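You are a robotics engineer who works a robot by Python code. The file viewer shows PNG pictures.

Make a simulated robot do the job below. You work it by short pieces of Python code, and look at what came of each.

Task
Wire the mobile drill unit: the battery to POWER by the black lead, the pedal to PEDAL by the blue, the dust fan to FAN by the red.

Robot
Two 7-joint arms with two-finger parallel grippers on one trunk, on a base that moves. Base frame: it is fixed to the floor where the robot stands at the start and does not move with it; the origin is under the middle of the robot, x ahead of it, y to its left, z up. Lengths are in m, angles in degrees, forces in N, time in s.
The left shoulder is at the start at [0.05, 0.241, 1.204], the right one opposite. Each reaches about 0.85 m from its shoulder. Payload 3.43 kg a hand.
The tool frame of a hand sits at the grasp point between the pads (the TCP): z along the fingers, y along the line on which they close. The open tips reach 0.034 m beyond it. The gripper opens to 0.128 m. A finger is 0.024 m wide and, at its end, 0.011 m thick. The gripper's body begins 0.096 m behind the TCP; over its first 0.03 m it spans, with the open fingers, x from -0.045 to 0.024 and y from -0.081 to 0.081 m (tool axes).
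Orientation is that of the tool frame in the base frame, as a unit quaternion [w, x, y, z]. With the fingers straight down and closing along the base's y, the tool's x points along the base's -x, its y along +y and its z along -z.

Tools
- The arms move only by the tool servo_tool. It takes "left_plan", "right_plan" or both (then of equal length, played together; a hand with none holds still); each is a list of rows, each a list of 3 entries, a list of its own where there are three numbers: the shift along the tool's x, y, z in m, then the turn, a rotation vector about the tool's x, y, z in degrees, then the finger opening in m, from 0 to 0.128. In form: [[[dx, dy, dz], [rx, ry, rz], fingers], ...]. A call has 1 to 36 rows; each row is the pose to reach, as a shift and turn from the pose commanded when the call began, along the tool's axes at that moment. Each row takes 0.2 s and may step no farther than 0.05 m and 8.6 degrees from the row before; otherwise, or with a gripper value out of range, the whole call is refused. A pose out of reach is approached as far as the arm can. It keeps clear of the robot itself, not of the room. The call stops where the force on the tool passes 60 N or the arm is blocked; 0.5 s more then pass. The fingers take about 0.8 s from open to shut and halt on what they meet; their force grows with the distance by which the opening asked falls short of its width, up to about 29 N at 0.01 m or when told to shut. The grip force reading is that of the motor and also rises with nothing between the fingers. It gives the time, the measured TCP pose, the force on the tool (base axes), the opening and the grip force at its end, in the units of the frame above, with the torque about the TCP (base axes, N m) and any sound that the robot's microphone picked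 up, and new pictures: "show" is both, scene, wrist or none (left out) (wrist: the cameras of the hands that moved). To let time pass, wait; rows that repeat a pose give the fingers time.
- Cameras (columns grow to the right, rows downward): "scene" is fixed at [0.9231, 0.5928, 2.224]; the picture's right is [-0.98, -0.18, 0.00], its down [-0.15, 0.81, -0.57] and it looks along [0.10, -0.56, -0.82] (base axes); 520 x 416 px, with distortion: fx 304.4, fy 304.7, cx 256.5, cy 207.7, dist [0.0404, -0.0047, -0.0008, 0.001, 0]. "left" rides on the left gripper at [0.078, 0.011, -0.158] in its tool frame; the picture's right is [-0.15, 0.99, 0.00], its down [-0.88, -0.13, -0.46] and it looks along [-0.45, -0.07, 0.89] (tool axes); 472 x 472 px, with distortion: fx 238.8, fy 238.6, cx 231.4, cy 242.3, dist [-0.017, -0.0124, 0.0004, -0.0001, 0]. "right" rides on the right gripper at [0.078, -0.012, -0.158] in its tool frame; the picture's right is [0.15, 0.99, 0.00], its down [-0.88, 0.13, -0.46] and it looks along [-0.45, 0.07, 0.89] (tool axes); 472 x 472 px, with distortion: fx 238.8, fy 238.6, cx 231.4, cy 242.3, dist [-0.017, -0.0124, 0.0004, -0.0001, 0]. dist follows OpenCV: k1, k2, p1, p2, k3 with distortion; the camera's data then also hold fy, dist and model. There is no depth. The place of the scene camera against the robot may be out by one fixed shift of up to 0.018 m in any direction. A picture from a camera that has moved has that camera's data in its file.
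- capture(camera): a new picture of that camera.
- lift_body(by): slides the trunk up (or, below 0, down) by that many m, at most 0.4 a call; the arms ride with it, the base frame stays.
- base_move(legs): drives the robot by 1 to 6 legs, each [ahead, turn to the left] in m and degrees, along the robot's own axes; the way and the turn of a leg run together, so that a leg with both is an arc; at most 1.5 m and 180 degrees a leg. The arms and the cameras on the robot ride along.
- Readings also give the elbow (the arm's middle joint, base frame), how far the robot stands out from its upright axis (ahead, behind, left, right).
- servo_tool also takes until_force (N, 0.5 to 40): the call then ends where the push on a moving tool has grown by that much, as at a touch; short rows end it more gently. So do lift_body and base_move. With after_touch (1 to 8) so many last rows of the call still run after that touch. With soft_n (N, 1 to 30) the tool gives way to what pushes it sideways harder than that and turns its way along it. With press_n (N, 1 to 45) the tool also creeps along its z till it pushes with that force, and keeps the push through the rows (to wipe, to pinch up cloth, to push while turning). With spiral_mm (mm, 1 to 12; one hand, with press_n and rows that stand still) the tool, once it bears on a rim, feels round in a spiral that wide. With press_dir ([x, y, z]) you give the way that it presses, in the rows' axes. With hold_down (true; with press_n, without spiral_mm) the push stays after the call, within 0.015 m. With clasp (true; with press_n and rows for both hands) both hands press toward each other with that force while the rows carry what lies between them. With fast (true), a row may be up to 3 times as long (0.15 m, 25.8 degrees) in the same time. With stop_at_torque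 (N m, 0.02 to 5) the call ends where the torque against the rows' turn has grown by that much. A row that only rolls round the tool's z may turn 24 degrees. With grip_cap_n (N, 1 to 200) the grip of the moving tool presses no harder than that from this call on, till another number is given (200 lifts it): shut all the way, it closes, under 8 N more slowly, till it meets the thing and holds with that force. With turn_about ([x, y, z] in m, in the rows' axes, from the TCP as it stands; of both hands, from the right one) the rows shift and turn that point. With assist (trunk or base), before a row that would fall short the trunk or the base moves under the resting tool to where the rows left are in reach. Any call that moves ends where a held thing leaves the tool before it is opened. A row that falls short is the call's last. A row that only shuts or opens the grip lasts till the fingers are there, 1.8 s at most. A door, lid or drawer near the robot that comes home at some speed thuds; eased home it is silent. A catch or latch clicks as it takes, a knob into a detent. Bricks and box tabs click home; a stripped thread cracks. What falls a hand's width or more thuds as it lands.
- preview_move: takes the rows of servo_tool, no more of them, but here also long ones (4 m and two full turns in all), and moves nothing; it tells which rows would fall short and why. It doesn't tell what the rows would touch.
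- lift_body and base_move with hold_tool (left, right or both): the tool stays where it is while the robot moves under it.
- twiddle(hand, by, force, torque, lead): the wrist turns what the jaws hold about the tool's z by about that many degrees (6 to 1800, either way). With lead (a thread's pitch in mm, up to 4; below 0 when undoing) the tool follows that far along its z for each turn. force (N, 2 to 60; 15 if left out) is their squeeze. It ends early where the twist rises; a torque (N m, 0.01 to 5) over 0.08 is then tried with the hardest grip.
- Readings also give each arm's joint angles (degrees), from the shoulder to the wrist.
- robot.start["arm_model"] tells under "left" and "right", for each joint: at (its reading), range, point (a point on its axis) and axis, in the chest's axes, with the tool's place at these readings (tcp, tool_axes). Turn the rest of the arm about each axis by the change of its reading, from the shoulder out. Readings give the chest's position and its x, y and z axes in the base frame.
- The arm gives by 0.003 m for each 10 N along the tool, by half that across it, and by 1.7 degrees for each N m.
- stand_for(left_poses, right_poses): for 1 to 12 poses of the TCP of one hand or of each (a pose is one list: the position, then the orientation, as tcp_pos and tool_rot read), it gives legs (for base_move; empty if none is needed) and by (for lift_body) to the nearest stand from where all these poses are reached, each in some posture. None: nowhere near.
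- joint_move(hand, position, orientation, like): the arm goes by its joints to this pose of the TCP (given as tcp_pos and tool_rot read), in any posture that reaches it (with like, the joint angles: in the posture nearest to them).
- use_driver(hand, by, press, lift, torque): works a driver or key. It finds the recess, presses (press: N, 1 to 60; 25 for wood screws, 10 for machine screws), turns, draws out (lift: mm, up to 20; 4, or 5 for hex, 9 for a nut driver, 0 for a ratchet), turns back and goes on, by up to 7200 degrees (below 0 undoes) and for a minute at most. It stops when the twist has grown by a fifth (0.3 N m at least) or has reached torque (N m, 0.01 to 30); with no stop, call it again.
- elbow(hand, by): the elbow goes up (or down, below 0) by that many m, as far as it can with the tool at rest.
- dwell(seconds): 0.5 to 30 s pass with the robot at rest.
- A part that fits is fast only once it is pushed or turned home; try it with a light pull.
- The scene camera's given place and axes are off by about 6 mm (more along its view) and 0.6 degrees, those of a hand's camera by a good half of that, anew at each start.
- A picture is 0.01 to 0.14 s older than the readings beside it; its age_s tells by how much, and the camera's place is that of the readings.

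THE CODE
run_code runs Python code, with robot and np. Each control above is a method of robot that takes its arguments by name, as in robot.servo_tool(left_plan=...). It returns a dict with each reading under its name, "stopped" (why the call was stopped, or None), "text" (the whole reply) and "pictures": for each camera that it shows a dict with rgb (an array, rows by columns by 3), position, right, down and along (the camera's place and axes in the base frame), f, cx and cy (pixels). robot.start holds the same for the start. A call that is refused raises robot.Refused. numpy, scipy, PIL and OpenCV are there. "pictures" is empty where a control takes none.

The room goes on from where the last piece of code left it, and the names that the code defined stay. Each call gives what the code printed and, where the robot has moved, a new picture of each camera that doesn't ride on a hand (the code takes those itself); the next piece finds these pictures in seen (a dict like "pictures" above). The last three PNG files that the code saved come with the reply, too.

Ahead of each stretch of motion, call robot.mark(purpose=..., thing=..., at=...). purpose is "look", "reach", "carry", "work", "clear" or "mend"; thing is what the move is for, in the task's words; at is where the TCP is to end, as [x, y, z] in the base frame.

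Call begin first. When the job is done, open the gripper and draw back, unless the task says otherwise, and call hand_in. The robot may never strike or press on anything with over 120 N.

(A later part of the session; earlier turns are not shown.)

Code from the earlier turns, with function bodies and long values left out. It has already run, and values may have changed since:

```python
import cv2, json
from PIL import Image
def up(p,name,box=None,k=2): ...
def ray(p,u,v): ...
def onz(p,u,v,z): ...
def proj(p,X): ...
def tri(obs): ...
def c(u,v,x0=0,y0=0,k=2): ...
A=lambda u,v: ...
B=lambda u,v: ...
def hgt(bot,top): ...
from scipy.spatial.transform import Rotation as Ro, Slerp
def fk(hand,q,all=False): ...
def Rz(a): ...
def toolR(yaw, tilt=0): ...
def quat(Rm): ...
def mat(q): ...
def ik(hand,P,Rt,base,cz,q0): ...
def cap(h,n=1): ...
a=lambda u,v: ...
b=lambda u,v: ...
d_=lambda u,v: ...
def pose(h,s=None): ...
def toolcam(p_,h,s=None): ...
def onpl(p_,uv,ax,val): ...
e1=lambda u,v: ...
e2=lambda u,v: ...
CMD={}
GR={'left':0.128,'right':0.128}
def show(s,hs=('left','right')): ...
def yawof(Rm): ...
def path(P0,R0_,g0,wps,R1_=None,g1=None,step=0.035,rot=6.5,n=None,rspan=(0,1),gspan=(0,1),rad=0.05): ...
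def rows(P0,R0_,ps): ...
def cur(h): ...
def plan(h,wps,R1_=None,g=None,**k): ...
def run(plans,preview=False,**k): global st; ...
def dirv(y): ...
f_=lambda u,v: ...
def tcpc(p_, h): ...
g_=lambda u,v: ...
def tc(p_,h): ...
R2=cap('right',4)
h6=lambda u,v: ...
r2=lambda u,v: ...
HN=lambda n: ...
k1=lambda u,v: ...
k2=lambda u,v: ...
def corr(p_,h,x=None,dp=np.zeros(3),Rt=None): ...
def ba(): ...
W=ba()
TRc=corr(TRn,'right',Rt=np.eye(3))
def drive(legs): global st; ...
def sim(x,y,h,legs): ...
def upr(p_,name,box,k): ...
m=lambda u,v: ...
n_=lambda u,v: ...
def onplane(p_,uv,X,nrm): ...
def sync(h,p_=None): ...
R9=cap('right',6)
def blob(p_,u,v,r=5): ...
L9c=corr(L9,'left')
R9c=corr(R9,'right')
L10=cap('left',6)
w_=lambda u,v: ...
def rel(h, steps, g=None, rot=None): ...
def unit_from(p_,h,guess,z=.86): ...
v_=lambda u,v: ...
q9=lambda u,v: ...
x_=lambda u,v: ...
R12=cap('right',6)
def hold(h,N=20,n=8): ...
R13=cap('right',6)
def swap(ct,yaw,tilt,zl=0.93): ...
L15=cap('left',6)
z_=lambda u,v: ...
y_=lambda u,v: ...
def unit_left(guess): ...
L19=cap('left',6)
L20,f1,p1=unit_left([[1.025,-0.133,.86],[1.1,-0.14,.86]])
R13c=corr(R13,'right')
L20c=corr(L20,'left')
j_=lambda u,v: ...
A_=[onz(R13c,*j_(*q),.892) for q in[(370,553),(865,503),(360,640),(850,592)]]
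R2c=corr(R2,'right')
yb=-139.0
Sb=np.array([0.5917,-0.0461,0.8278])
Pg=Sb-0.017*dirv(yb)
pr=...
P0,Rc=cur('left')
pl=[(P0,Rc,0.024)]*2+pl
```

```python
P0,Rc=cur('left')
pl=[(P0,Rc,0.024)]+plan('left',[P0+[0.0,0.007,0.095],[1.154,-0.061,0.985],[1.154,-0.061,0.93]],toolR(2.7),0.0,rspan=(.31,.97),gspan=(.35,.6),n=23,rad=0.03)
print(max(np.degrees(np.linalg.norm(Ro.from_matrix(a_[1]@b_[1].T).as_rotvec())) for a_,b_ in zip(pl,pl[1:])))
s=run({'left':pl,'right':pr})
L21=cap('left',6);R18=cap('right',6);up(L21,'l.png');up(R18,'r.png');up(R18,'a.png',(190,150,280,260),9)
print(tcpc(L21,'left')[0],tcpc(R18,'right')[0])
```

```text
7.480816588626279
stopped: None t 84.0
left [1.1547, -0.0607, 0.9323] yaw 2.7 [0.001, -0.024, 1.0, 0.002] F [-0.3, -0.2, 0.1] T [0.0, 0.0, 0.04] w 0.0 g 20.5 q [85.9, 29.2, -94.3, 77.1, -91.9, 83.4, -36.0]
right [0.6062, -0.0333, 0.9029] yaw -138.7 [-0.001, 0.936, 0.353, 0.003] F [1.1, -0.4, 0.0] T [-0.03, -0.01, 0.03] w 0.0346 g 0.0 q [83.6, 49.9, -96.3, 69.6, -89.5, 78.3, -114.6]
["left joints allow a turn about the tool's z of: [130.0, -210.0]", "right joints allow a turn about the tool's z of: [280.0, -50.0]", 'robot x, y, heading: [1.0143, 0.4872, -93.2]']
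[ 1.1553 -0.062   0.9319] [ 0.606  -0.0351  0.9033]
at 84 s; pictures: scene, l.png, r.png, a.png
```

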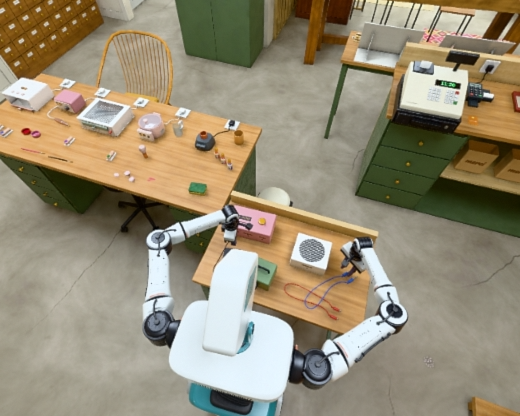

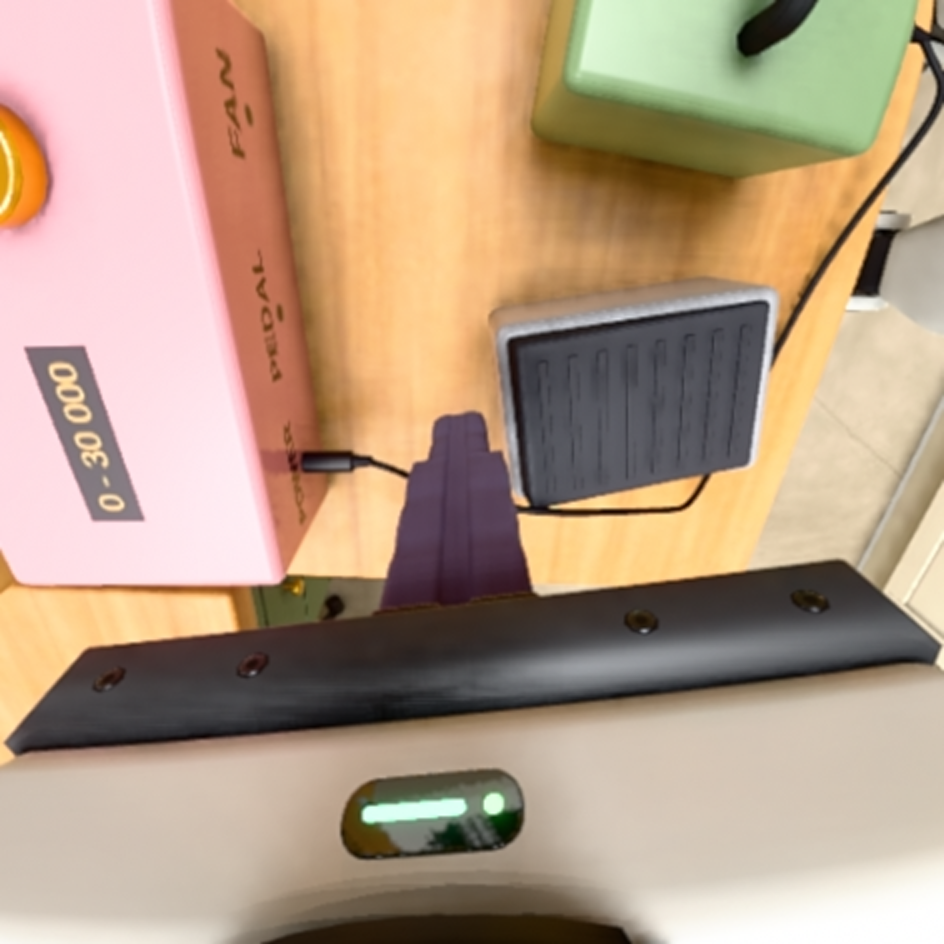

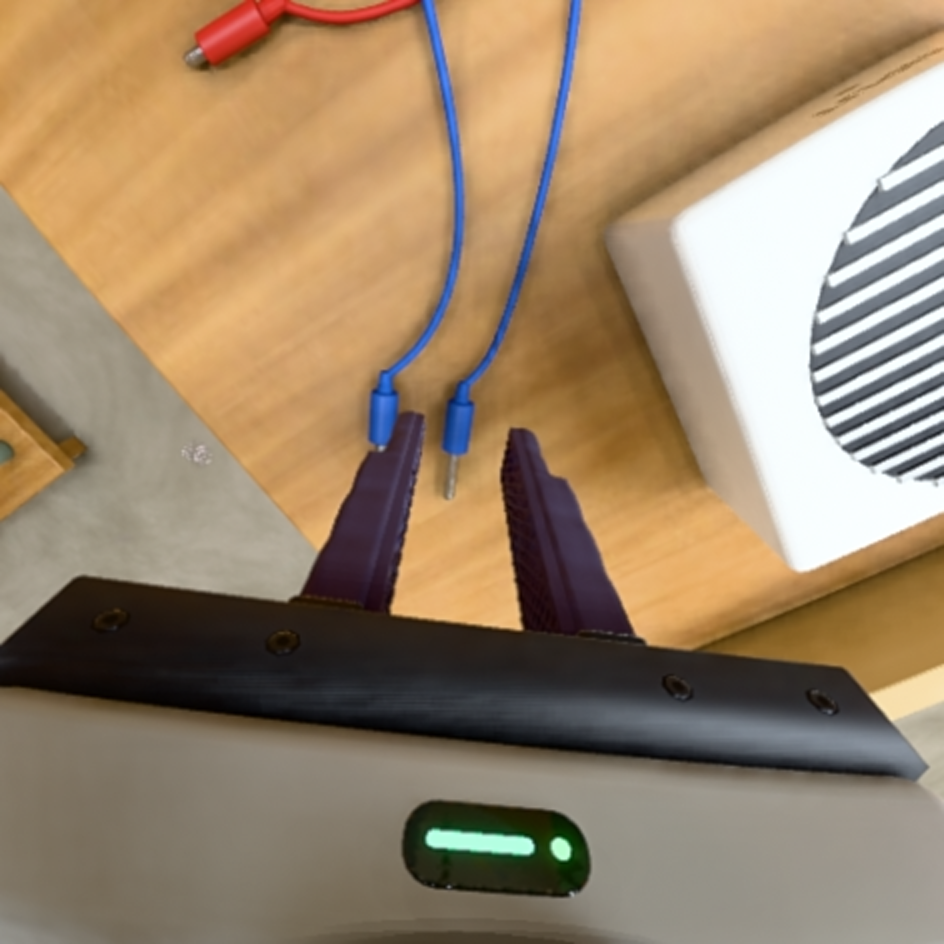

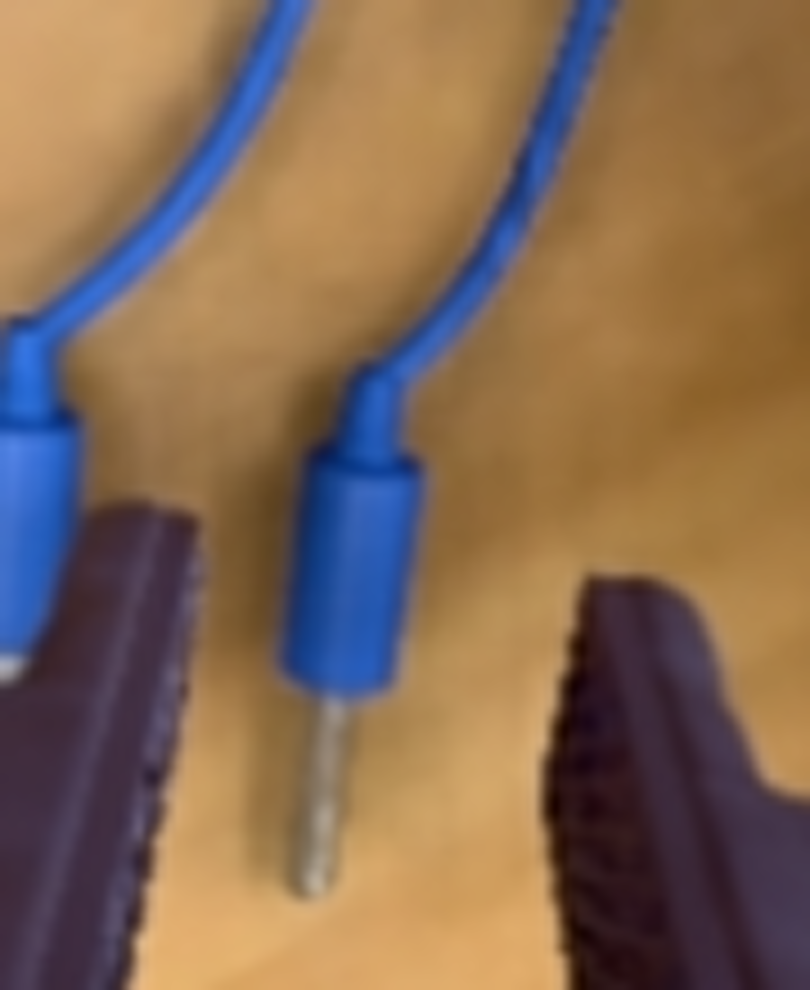

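```python
R18c=corr(R18,'right');i_=lambda u,v:c(u,v,190,150,9)
tp,sh,rr=[onz(R18c,*i_(*q),.8278) for q in[(313,890),(338,668),(366,458)]];print(tp,sh,rr,np.linalg.norm(tp-sh),np.linalg.norm(sh-rr))
yb=np.degrees(np.arctan2(*(tp-rr)[1::-1]));print(yb)
L21c=corr(L21,'left');print('ped rear',[onz(L21c,*c(*q),.877) for q in[(494,330),(512,485)]],'plate',[onz(L21c,*c(*q),.899) for q in[(512,345),(529,503)]])
sync('right',R18);sync('left',L21)
Pg=sh-0.0165*dirv(yb)
pr=plan('right',[[Pg[0],Pg[1],0.885],[Pg[0],Pg[1],0.8565]],toolR(yb),0.028,gspan=(0,.3),rspan=(0,.4),step=0.012)
pl=plan('left',[[1.154,-0.0575,0.90]],toolR(2.7),n=len(pr))
s=run({'left':pl,'right':pr})
L22=cap('left',6);R19=cap('right',6);up(L22,'l.png');up(R19,'a.png',(190,160,280,290),8)
print(tcpc(L22,'left')[0],tcpc(R19,'right')[0])
```

```text
[ 0.5699 -0.0659  0.8278] [ 0.5911 -0.0457  0.8278] [ 0.6097 -0.0287  0.8278] 0.02925608895988285 0.025210949565946404
-136.92782919875626
ped rear [array([ 1.1153, -0.0441,  0.877 ]), array([ 1.1905, -0.0407,  0.877 ])] plate [array([ 1.1179, -0.0386,  0.899 ]), array([ 1.189, -0.035,  0.899])]
stopped: None t 85.4
left [1.1532, -0.0578, 0.8999] yaw 2.7 [0.001, -0.024, 1.0, 0.003] F [0.2, -0.4, 0.8] T [-0.03, -0.02, 0.01] w 0.0 g 21.0 q [82.8, 28.5, -95.4, 76.2, -93.9, 80.2, -35.8]
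right [0.6014, -0.036, 0.8572] yaw -137.4 [-0.001, 0.932, 0.363, 0.0] F [-1.5, 0.0, 0.0] T [0.0, 0.0, -0.02] w 0.0285 g 0.1 q [78.9, 47.7, -96.9, 65.3, -90.6, 73.4, -117.6]
["left joints allow a turn about the tool's z of: [130.0, -210.0]", "right joints allow a turn about the tool's z of: [290.0, -50.0]", 'robot x, y, heading: [1.0143, 0.4872, -93.2]']
[ 1.1519 -0.0589  0.8991] [ 0.6018 -0.0373  0.8573]
at 85 s; pictures: scene, l.png, a.png
```

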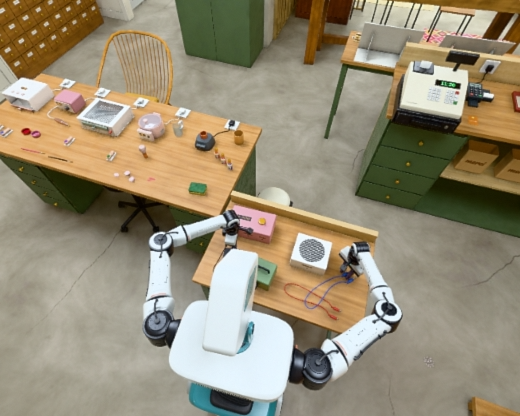

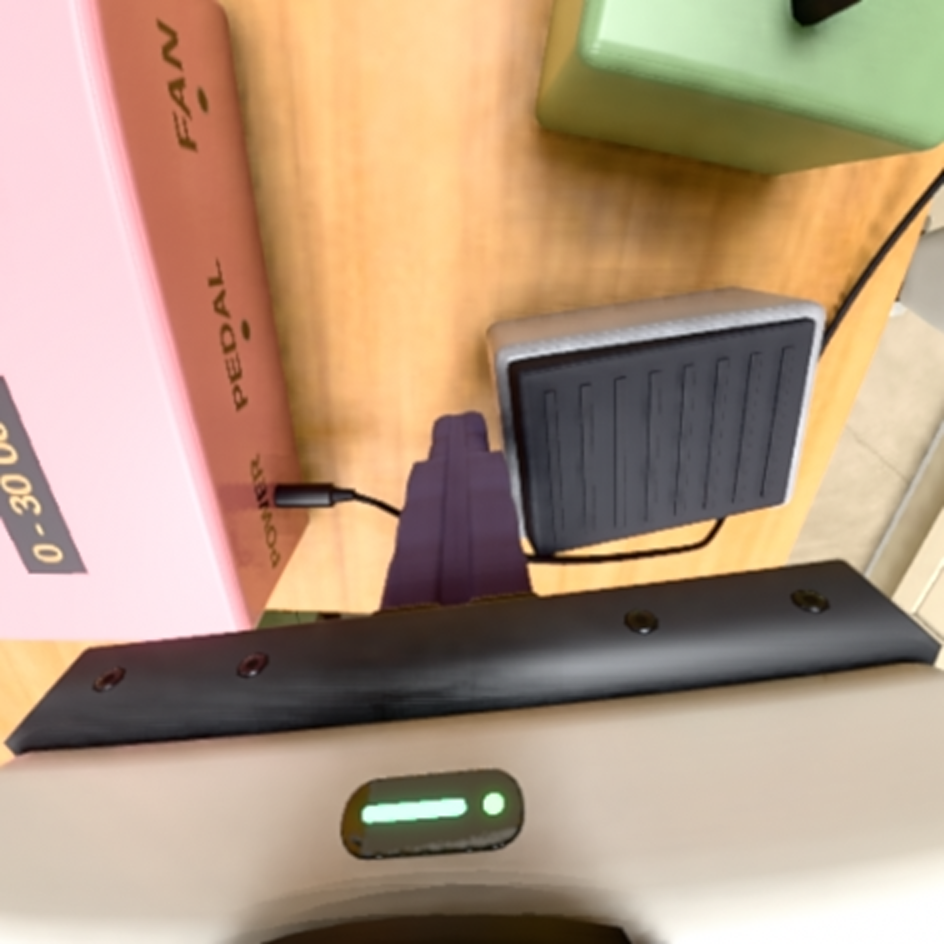

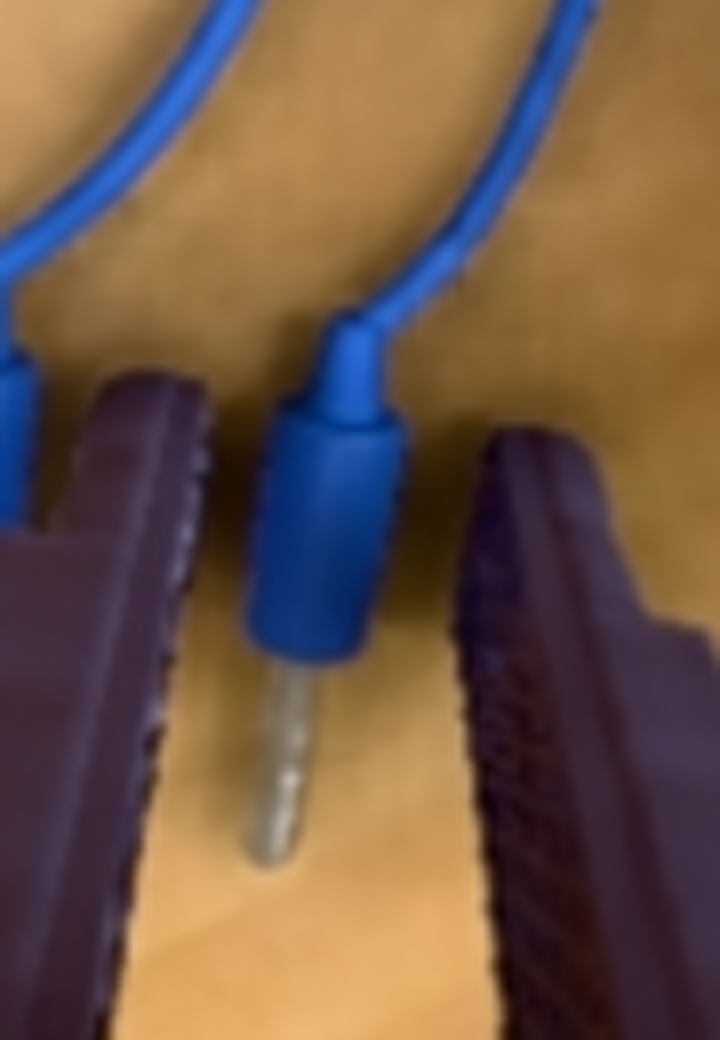

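```python
o_=lambda u,v:c(u,v,190,160,8)
q=[onpl(TRc,o_(*q),2,.8573-.8278) for q in[(270,860),(306,630),(342,415)]];print(q)
sync('right',R19)
df=-0.0172-q[1][0]; dy=(q[1][1]+q[2][1])/2
s=run({'right':rel('right',[(df*.6,dy*.6,0.001),(df,dy,0.0016)])+rel('right',[(df,dy,0.0016)],g=0.0)})
R20=cap('right',6);up(R20,'a.png',(190,160,280,290),8);print(tcpc(R20,'right')[0])
```

```text
[array([-0.0426, -0.001 ,  0.0295]), array([-0.0131, -0.0011,  0.0295]), array([ 0.0115, -0.001 ,  0.0295])]
stopped: None t 86.8
right [0.6038, -0.0309, 0.8545] yaw -137.4 [-0.001, 0.932, 0.363, 0.0] F [0.2, -0.2, -0.3] T [0.01, 0.01, -0.03] w 0.0122 g 28.9 q [78.7, 48.4, -97.1, 67.1, -91.1, 72.9, -116.3]
["right joints allow a turn about the tool's z of: [290.0, -50.0]", 'robot x, y, heading: [1.0143, 0.4872, -93.2]']
[ 0.6036 -0.0319  0.8546]
at 87 s; pictures: scene, a.png
```

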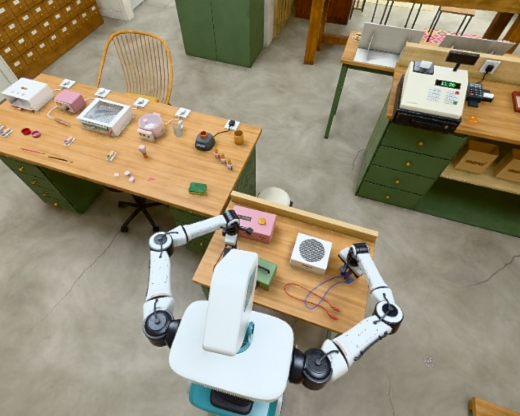

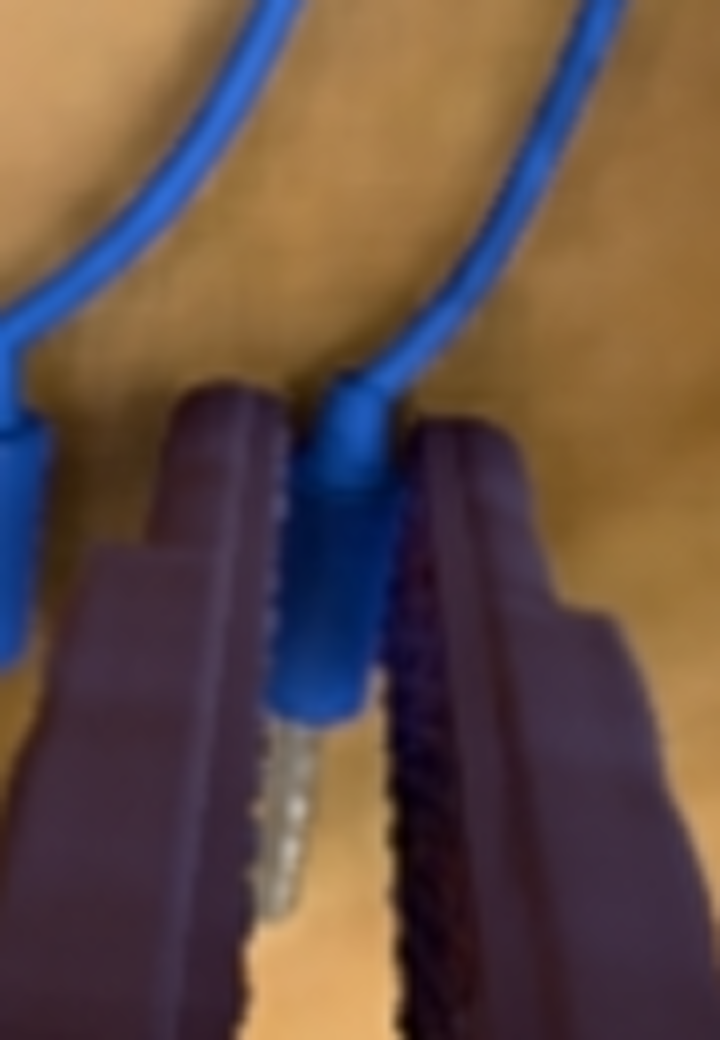

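```python
HB=[onpl(TRc,o_(*q),2,.0275) for q in[(273,912),(316,692),(348,480)]];print(HB)
robot.mark(purpose='carry',thing='blue lead to the pedal',at=[1.145,0.141,0.8875])
sync('right',R20);P0,_=cur('right')
pr=plan('right',[P0+[0.003,0.004,0.08],[0.76,0.15,0.965],[1.145,0.15,0.965],[1.145,0.146,0.915]],toolR(-87.3),rspan=(.08,.8),step=0.038,rad=0.08)
run({'right':pr},preview=True)
s=run({'right':pr})
R21=cap('right',6);up(R21,'r.png');up(R21,'a.png',(170,170,300,310),7);print(tcpc(R21,'right')[0])
```

```text
[array([-0.0483,  0.0002,  0.0275]), array([-0.0193,  0.0009,  0.0275]), array([0.0054, 0.0006, 0.0275])]
23 every row is in reach
stopped: None t 91.8
right [1.147, 0.1477, 0.9137] yaw -87.2 [0.0, 0.689, 0.724, 0.001] F [0.0, -0.6, 0.1] T [-0.01, 0.02, 0.03] w 0.0126 g 28.9 q [84.6, -13.3, -98.2, 82.0, -94.2, 82.5, -90.0]
["right joints allow a turn about the tool's z of: [260.0, -80.0]", 'robot x, y, heading: [1.0144, 0.4872, -93.2]']
[1.1463 0.1478 0.9156]
at 92 s; pictures: scene, r.png, a.png
```

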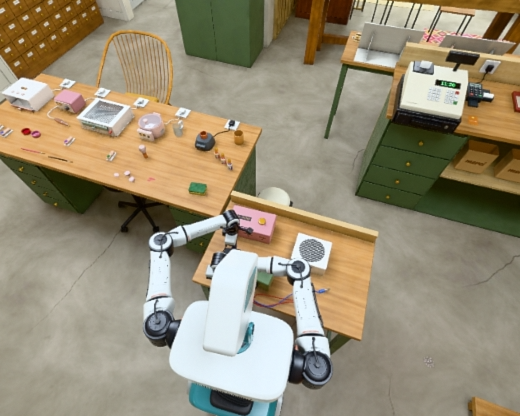

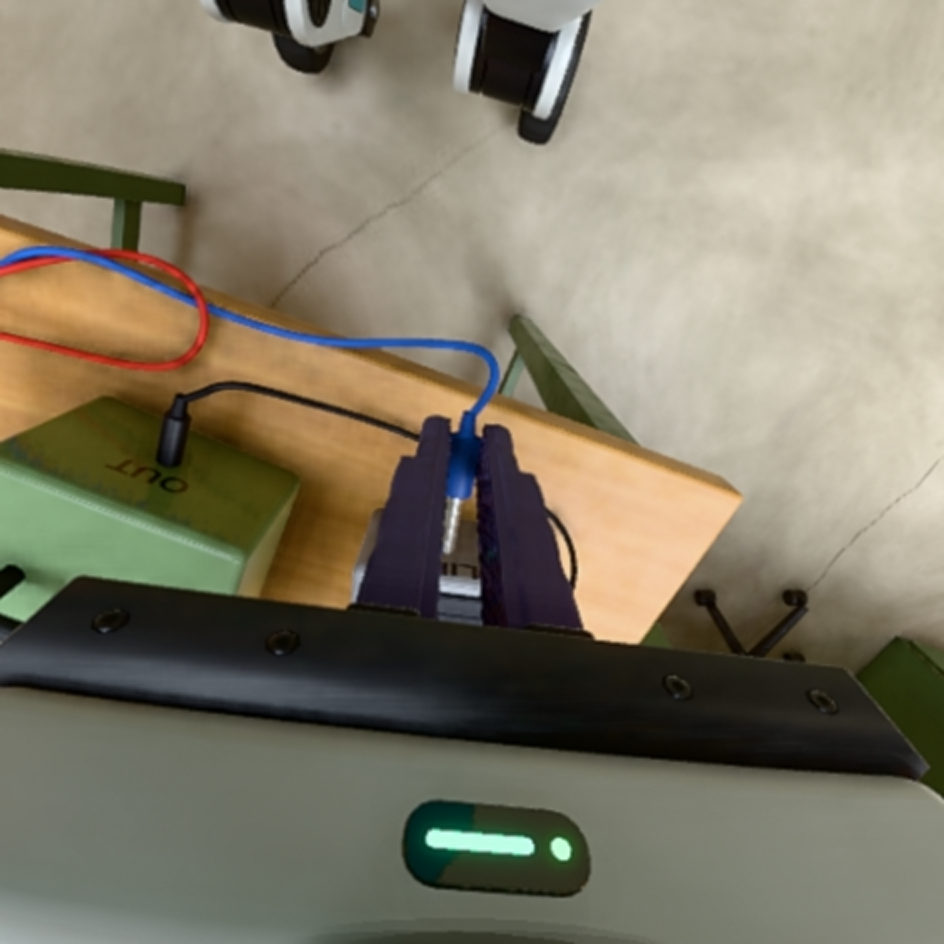

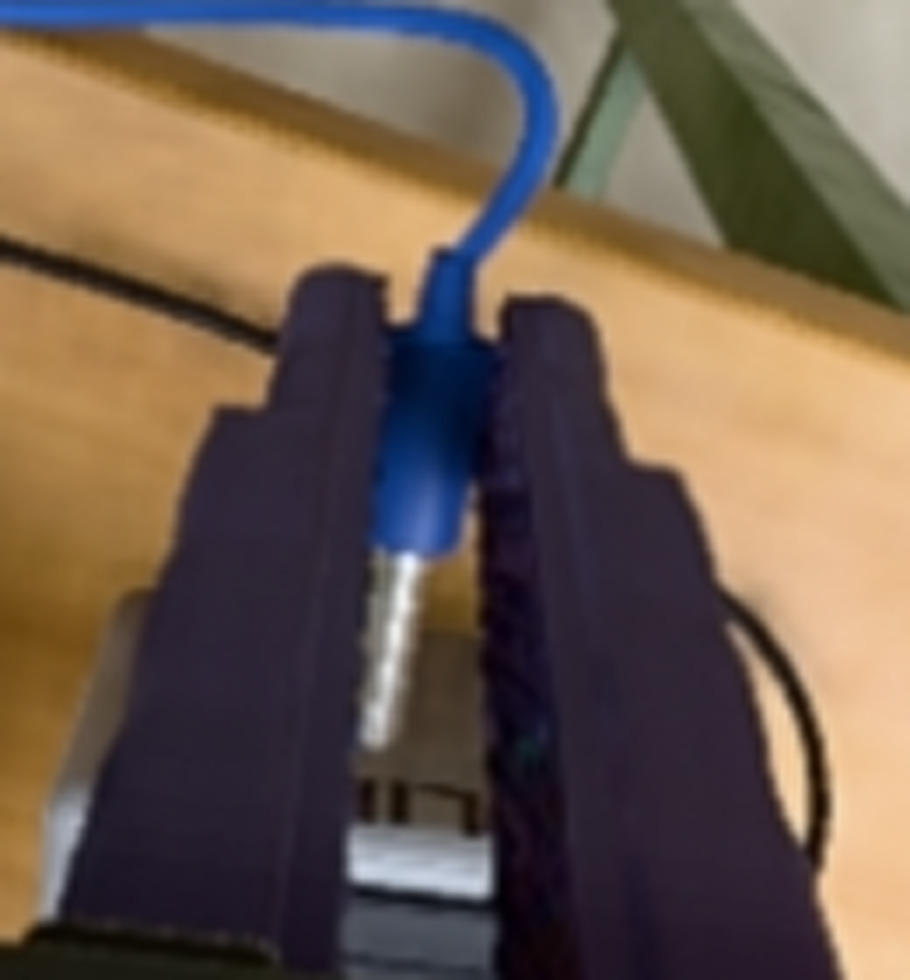

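```python
SL=np.array([1.148,0.0783,0.86]);yl=-87.3
sync('right',R21)
Pp=SL-(0.0483+0.013)*dirv(yl)+[0,0,0.0275]
s=run({'right':plan('right',[Pp],toolR(yl),step=0.01)})
R22=cap('right',6);up(R22,'a.png',(195,215,265,310),11);P,Rt=tcpc(R22,'right');print(P,Rt.T@(SL-P),(proj(corr(R22,'right'),SL)[0]-[195,215]+.5)*11)
up(R22,'r.png')
```

```text
stopped: None t 93.1
right [1.1448, 0.1399, 0.8873] yaw -87.2 [0.001, 0.69, 0.724, -0.001] F [-0.4, 0.1, 0.7] T [-0.03, -0.02, 0.01] w 0.0126 g 29.0 q [82.1, -13.5, -100.8, 79.6, -96.4, 79.9, -91.5]
["right joints allow a turn about the tool's z of: [270.0, -80.0]", 'robot x, y, heading: [1.0143, 0.4872, -93.2]']
[1.1455 0.1387 0.8884] [-0.0602 -0.0005  0.0289] [294.404  753.3376]
at 93 s; pictures: scene, a.png, r.png
```

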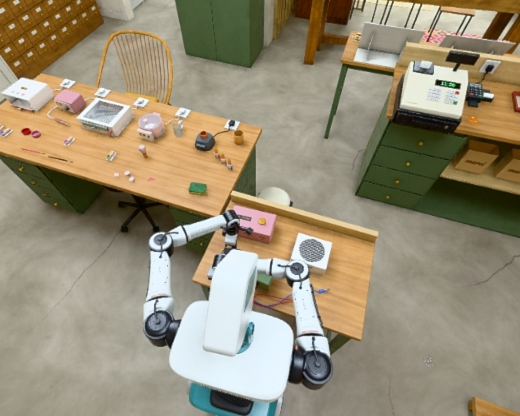

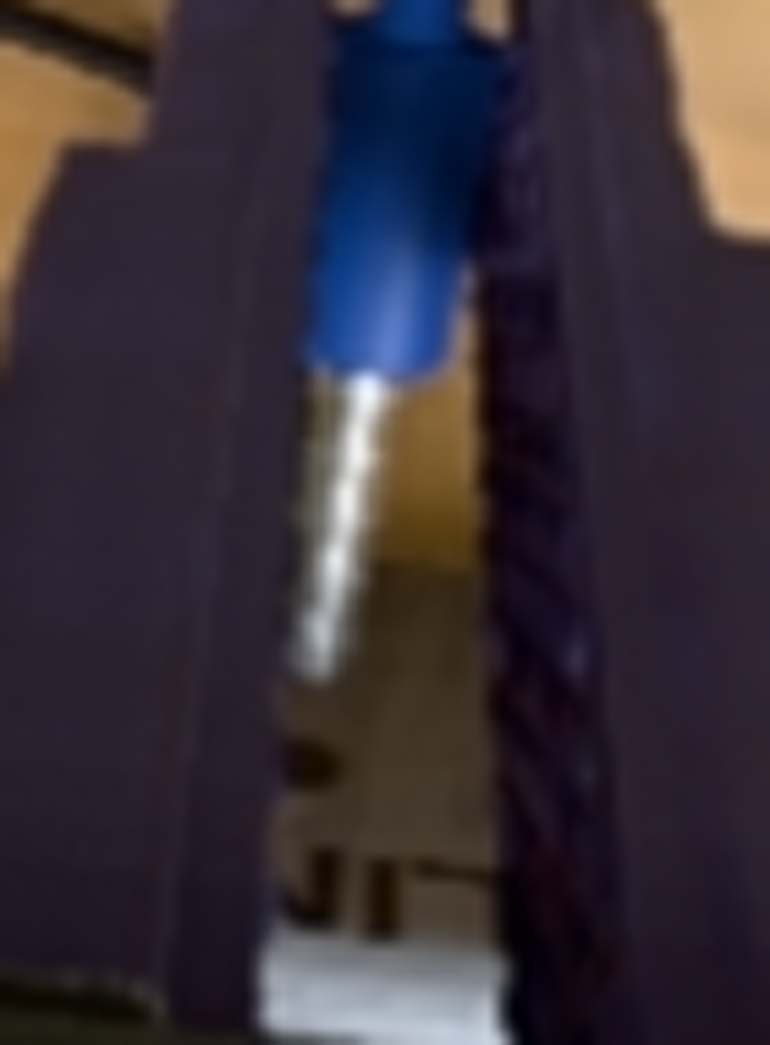

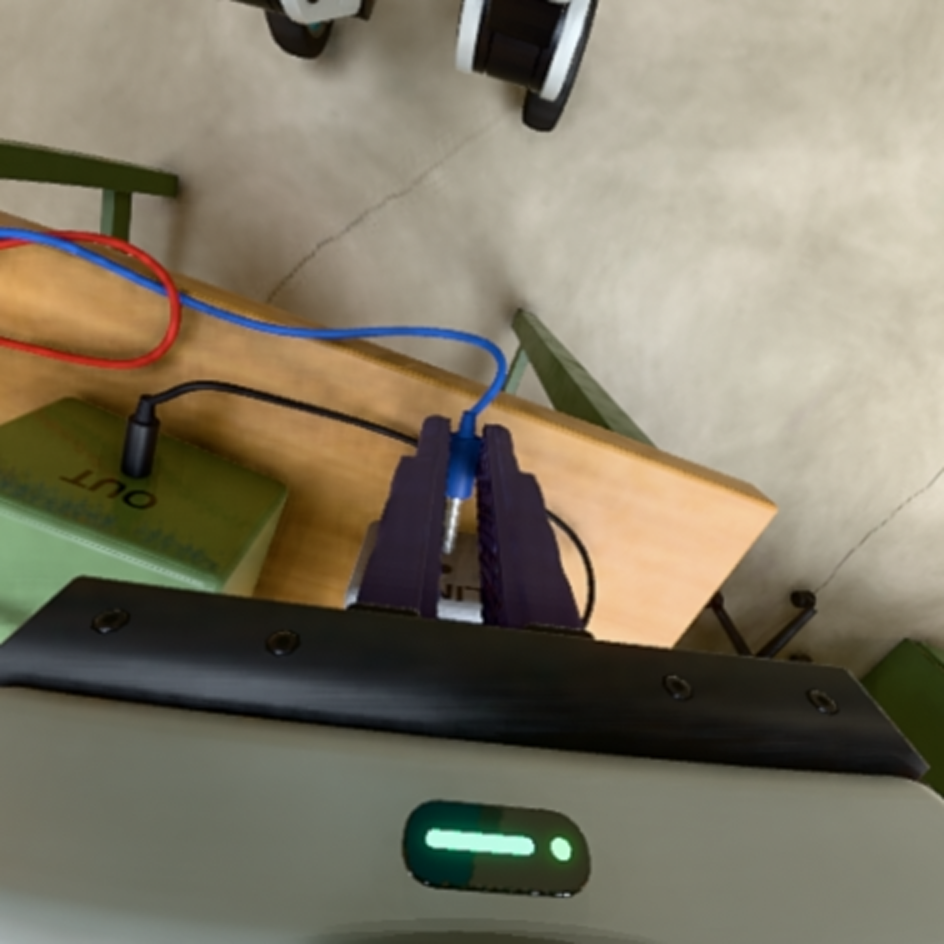

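```python
robot.mark(purpose='work',thing='blue plug into the pedal',at=[1.147,0.096,0.8875])
sync('right',R22)
s=run({'right':rel('right',[(0.004,0,0.0004),(0.008,0,0.0006)]+[(f,0,0.0006) for f in np.arange(0.011,0.042,0.0025)])},until_force=5)
R23=cap('right',6);up(R23,'a.png',(195,215,265,310),11);up(R23,'r.png');print(tcpc(R23,'right')[0],s['left_wrist_force'])
```

```text
stopped: stopped in row 13 (right hand): the force on the tool changed by as much as was asked; the commanded pose now lies on the row's line, as far along as the tool got t 96.1
right [1.1467, 0.112, 0.8857] yaw -87.1 [-0.001, 0.689, 0.725, 0.002] F [0.8, 0.4, -2.7] T [0.15, 0.03, 0.0] w 0.0126 g 29.2 q [81.7, -14.2, -100.3, 72.9, -95.2, 79.7, -97.8]
["right joints allow a turn about the tool's z of: [270.0, -70.0]", 'robot x, y, heading: [1.0144, 0.4872, -93.2]', "stopped in row 13 (right hand): the force on the tool changed by as much as was asked; the commanded pose now lies on the row's line, as far along as the tool got"]
[1.1462 0.1102 0.8851] [0.1, -1.1, 0.3]
at 96 s; pictures: scene, a.png, r.png
```

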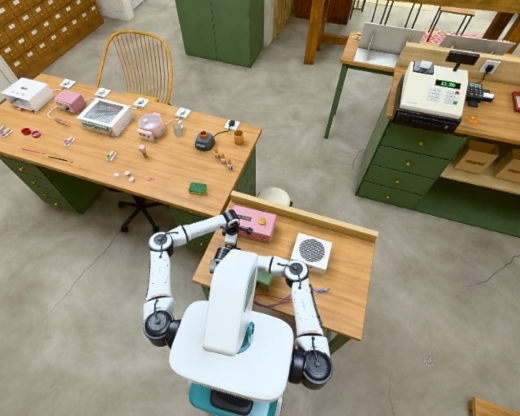

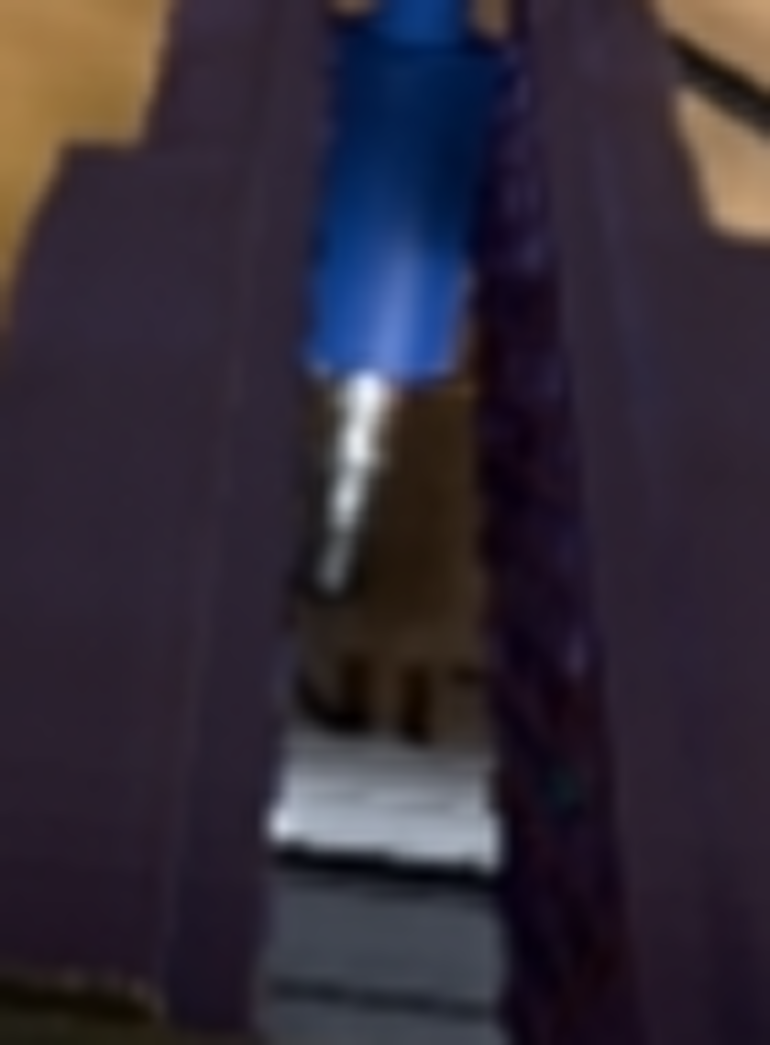

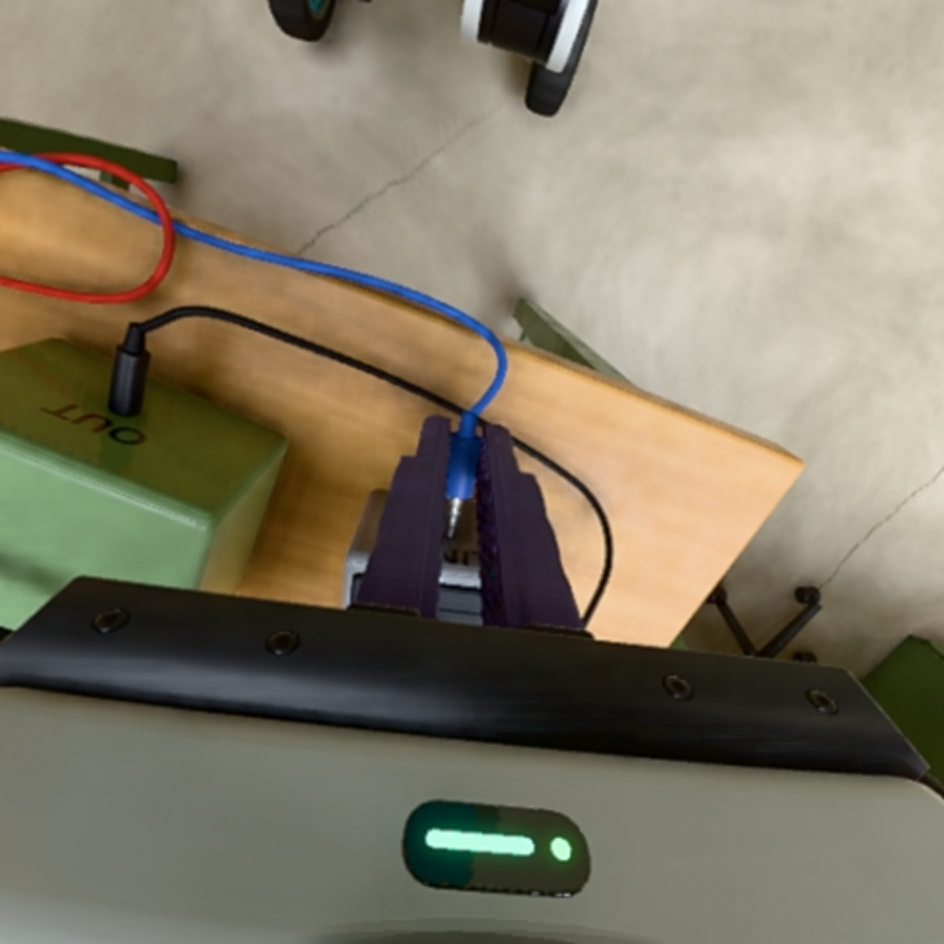

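```python
t_=lambda u,v:c(u,v,195,215,11)
P,Rt=tcpc(R23,'right');R23c=corr(R23,'right')
X=onz(R23c,*t_(328,572),.86);print(X,Rt.T@(X-P))
L23=cap('left',6);up(L23,'l.png');L23c=corr(L23,'left');print(tcpc(L23,'left')[0])
print(s['text'])
up(R20,'a.png',(195,215,265,310),11)
```

```text
[1.1479 0.0711 0.86  ] [-0.0391 -0.0004  0.0251]
[ 1.1526 -0.0583  0.8995]
clock: 96.1
left_tcp_pos: [1.153, -0.0583, 0.9002]
left_tool_rot: [0.001, -0.025, 1.0, 0.002]
left_wrist_force: [0.1, -1.1, 0.3]
left_wrist_torque: [-0.04, 0.0, 0.01]
left_gripper_width: 0.0
left_finger_force: 21.1
left_joint angles: [83.2, 28.6, -95.3, 76.3, -93.8, 80.5, -35.8]
left_elbow: [1.3715, 0.1401, 1.1875]
right_tcp_pos: [1.1467, 0.112, 0.8857]
right_tool_rot: [-0.001, 0.689, 0.725, 0.002]
right_wrist_force: [0.8, 0.4, -2.7]
right_wrist_torque: [0.15, 0.03, 0.0]
right_gripper_width: 0.0126
right_finger_force: 29.2
right_joint angles: [81.7, -14.2, -100.3, 72.9, -95.2, 79.7, -97.8]
right_elbow: [0.8547, 0.1573, 1.1765]
right joints allow a turn about the tool's z of: [270.0, -70.0]
trunk travel left (down, up): [-0.394, 0.007]
robot x, y, heading: [1.0144, 0.4872, -93.2]
stands out: [0.608, 0.28, 0.438, 0.302]
chest position: [1.018, 0.4895, 1.2229]
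chest axes: [[-0.0543, -0.9985, -0.0003], [0.9985, -0.0543, -0.0001], [0.0001, -0.0003, 1.0]]
stopped in row 13 (right hand): the force on the tool changed by as much as was asked; the commanded pose now lies on the row's line, as far along as the tool got
at 96 s; pictures: l.png, a.png
```

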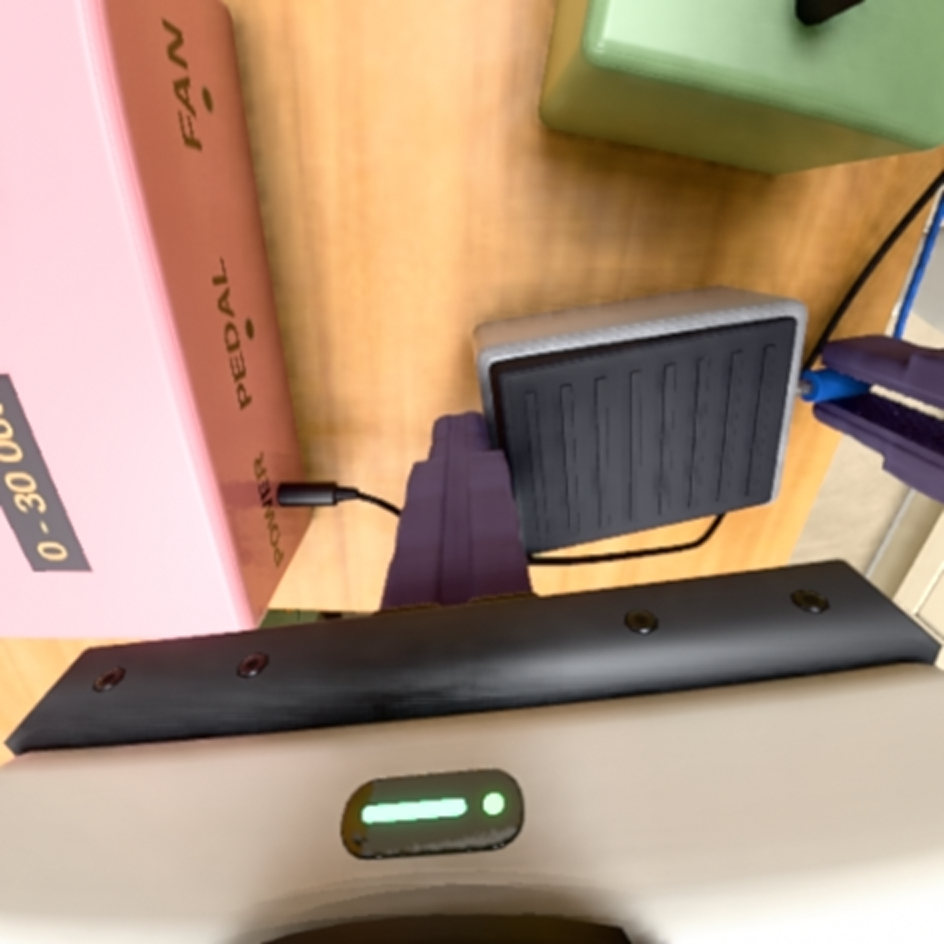

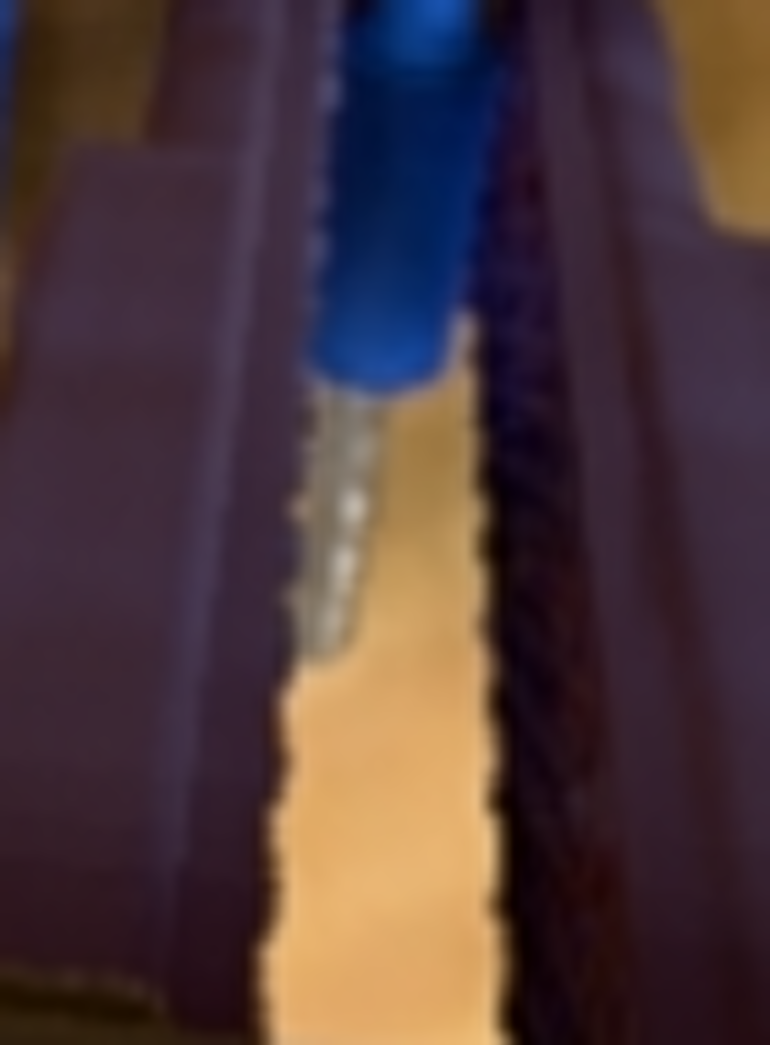

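```python
def strip(ps,box,k,name,gam=0.7):
    x0,y0,x1,y1=box
    ims=[cv2.resize(((p_['rgb'][y0:y1,x0:x1]/255.)**gam*255).astype(np.uint8),None,fx=k,fy=k,interpolation=cv2.INTER_CUBIC) for p_ in ps]
    Image.fromarray(np.hstack(ims)).save(name)
strip([R20,R21,R22,R23],(216,198,244,288),12,'a.png')
up(L23,'l.png',(380,160,472,230),10)
```

```text
at 96 s; pictures: a.png, l.png
```

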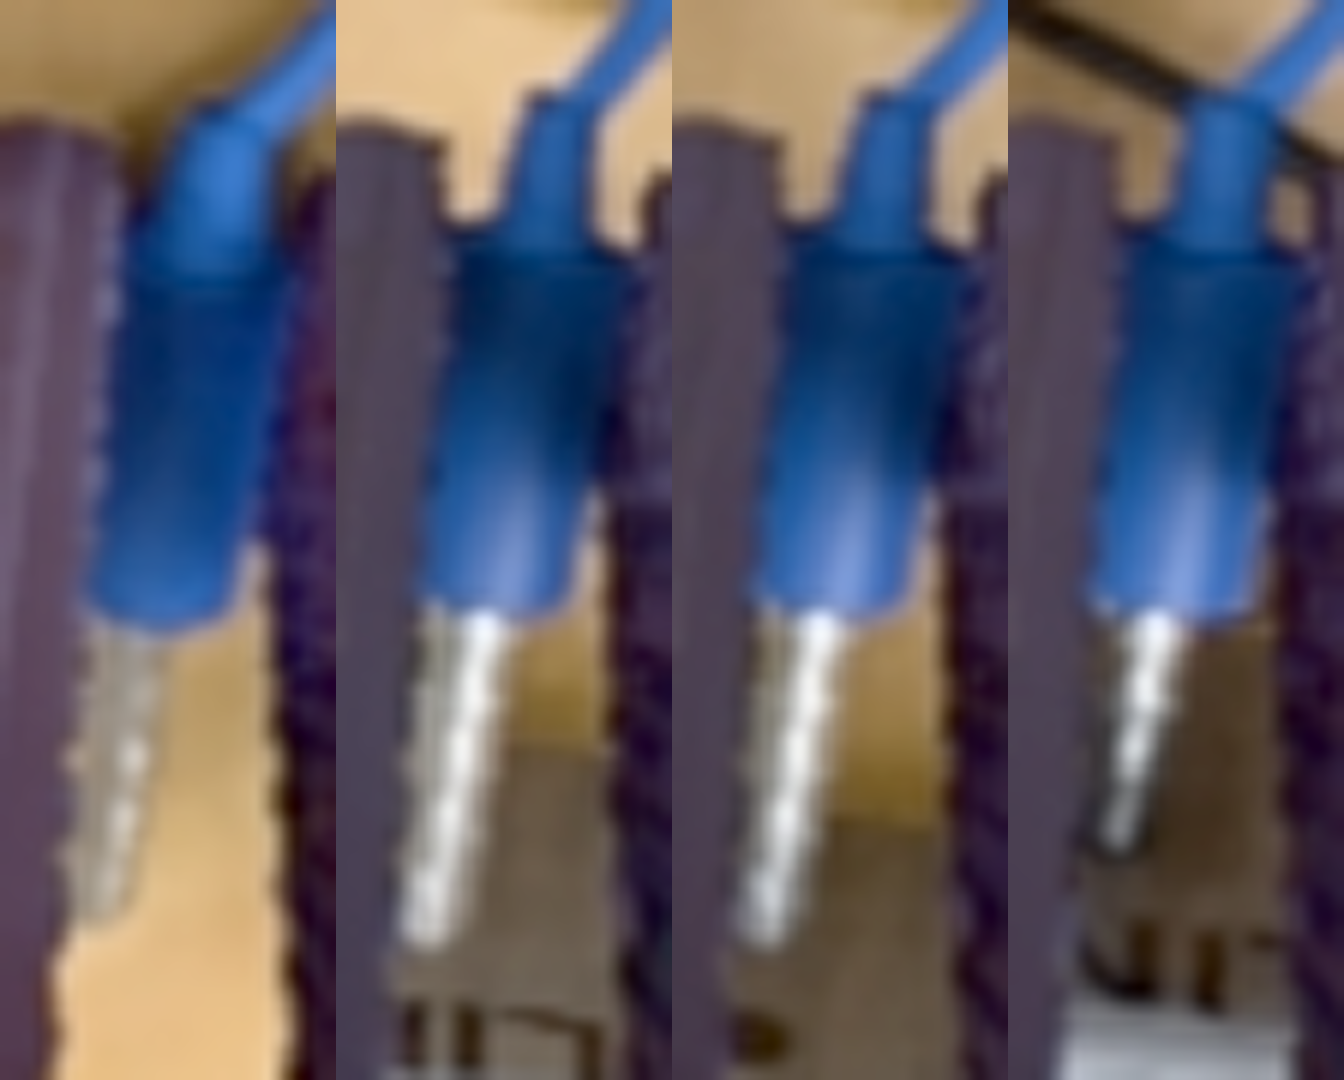

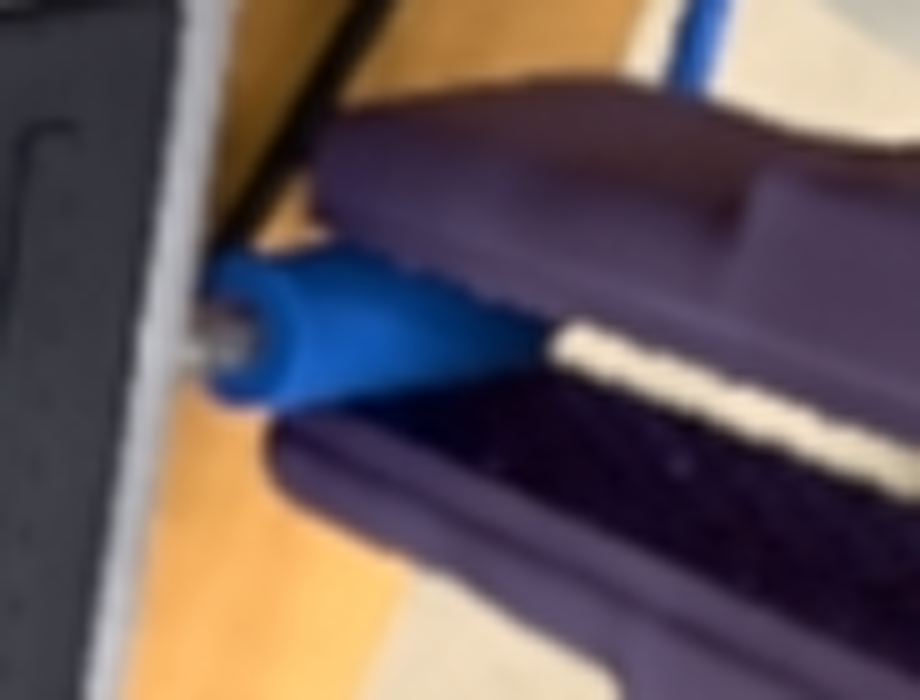

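```python
def feed(h,yaw,piv,dtilt,dists,dz=0,dl=0,nrot=2,dyaw=0):
    # turn about piv (tool point), then advance level along yaw
    P0,Rc=cur(h); X=P0+Rc@np.array(piv); d=dirv(yaw); lat=dirv(yaw+90); out=[]
    for i,f in enumerate(dists):
        k=min(1,(i+1)/nrot); Rr=Rz(dyaw*k)@Ro.from_rotvec(lat*np.radians(-dtilt*k)).as_matrix()
        out.append((X+Rr@(P0-X)+d*f+k*(lat*dl+np.array([0,0,dz])),Rr@Rc,GR[h]))
    return out
sync('right',R23)
ps=feed('right',-87.3,(-0.041,0,0.025),-4,[0.0005,0.0015]+list(np.arange(0.004,0.0165,0.002)),dz=-0.0004)
print(ps[1][0],ps[1][1][:,0])
s=run({'right':ps},until_force=10)
R24=cap('right',6);up(R24,'a.png',(195,215,265,310),11);print(tcpc(R24,'right')[0],s['left_wrist_force'])
```

```text
[1.1465 0.1074 0.8877] [-0.0508  0.996   0.0739]
stopped: None t 98.2
right [1.1471, 0.0988, 0.8899] yaw -87.0 [-0.029, 0.688, 0.725, 0.024] F [-0.1, 7.8, -0.2] T [0.22, 0.04, -0.05] w 0.0126 g 29.0 q [80.9, -16.1, -98.6, 64.4, -91.1, 82.2, -105.2]
["right joints allow a turn about the tool's z of: [280.0, -60.0]", 'robot x, y, heading: [1.0143, 0.4872, -93.2]']
[1.1472 0.097  0.8898] [0.4, -6.7, -1.5]
at 98 s; pictures: scene, a.png
```

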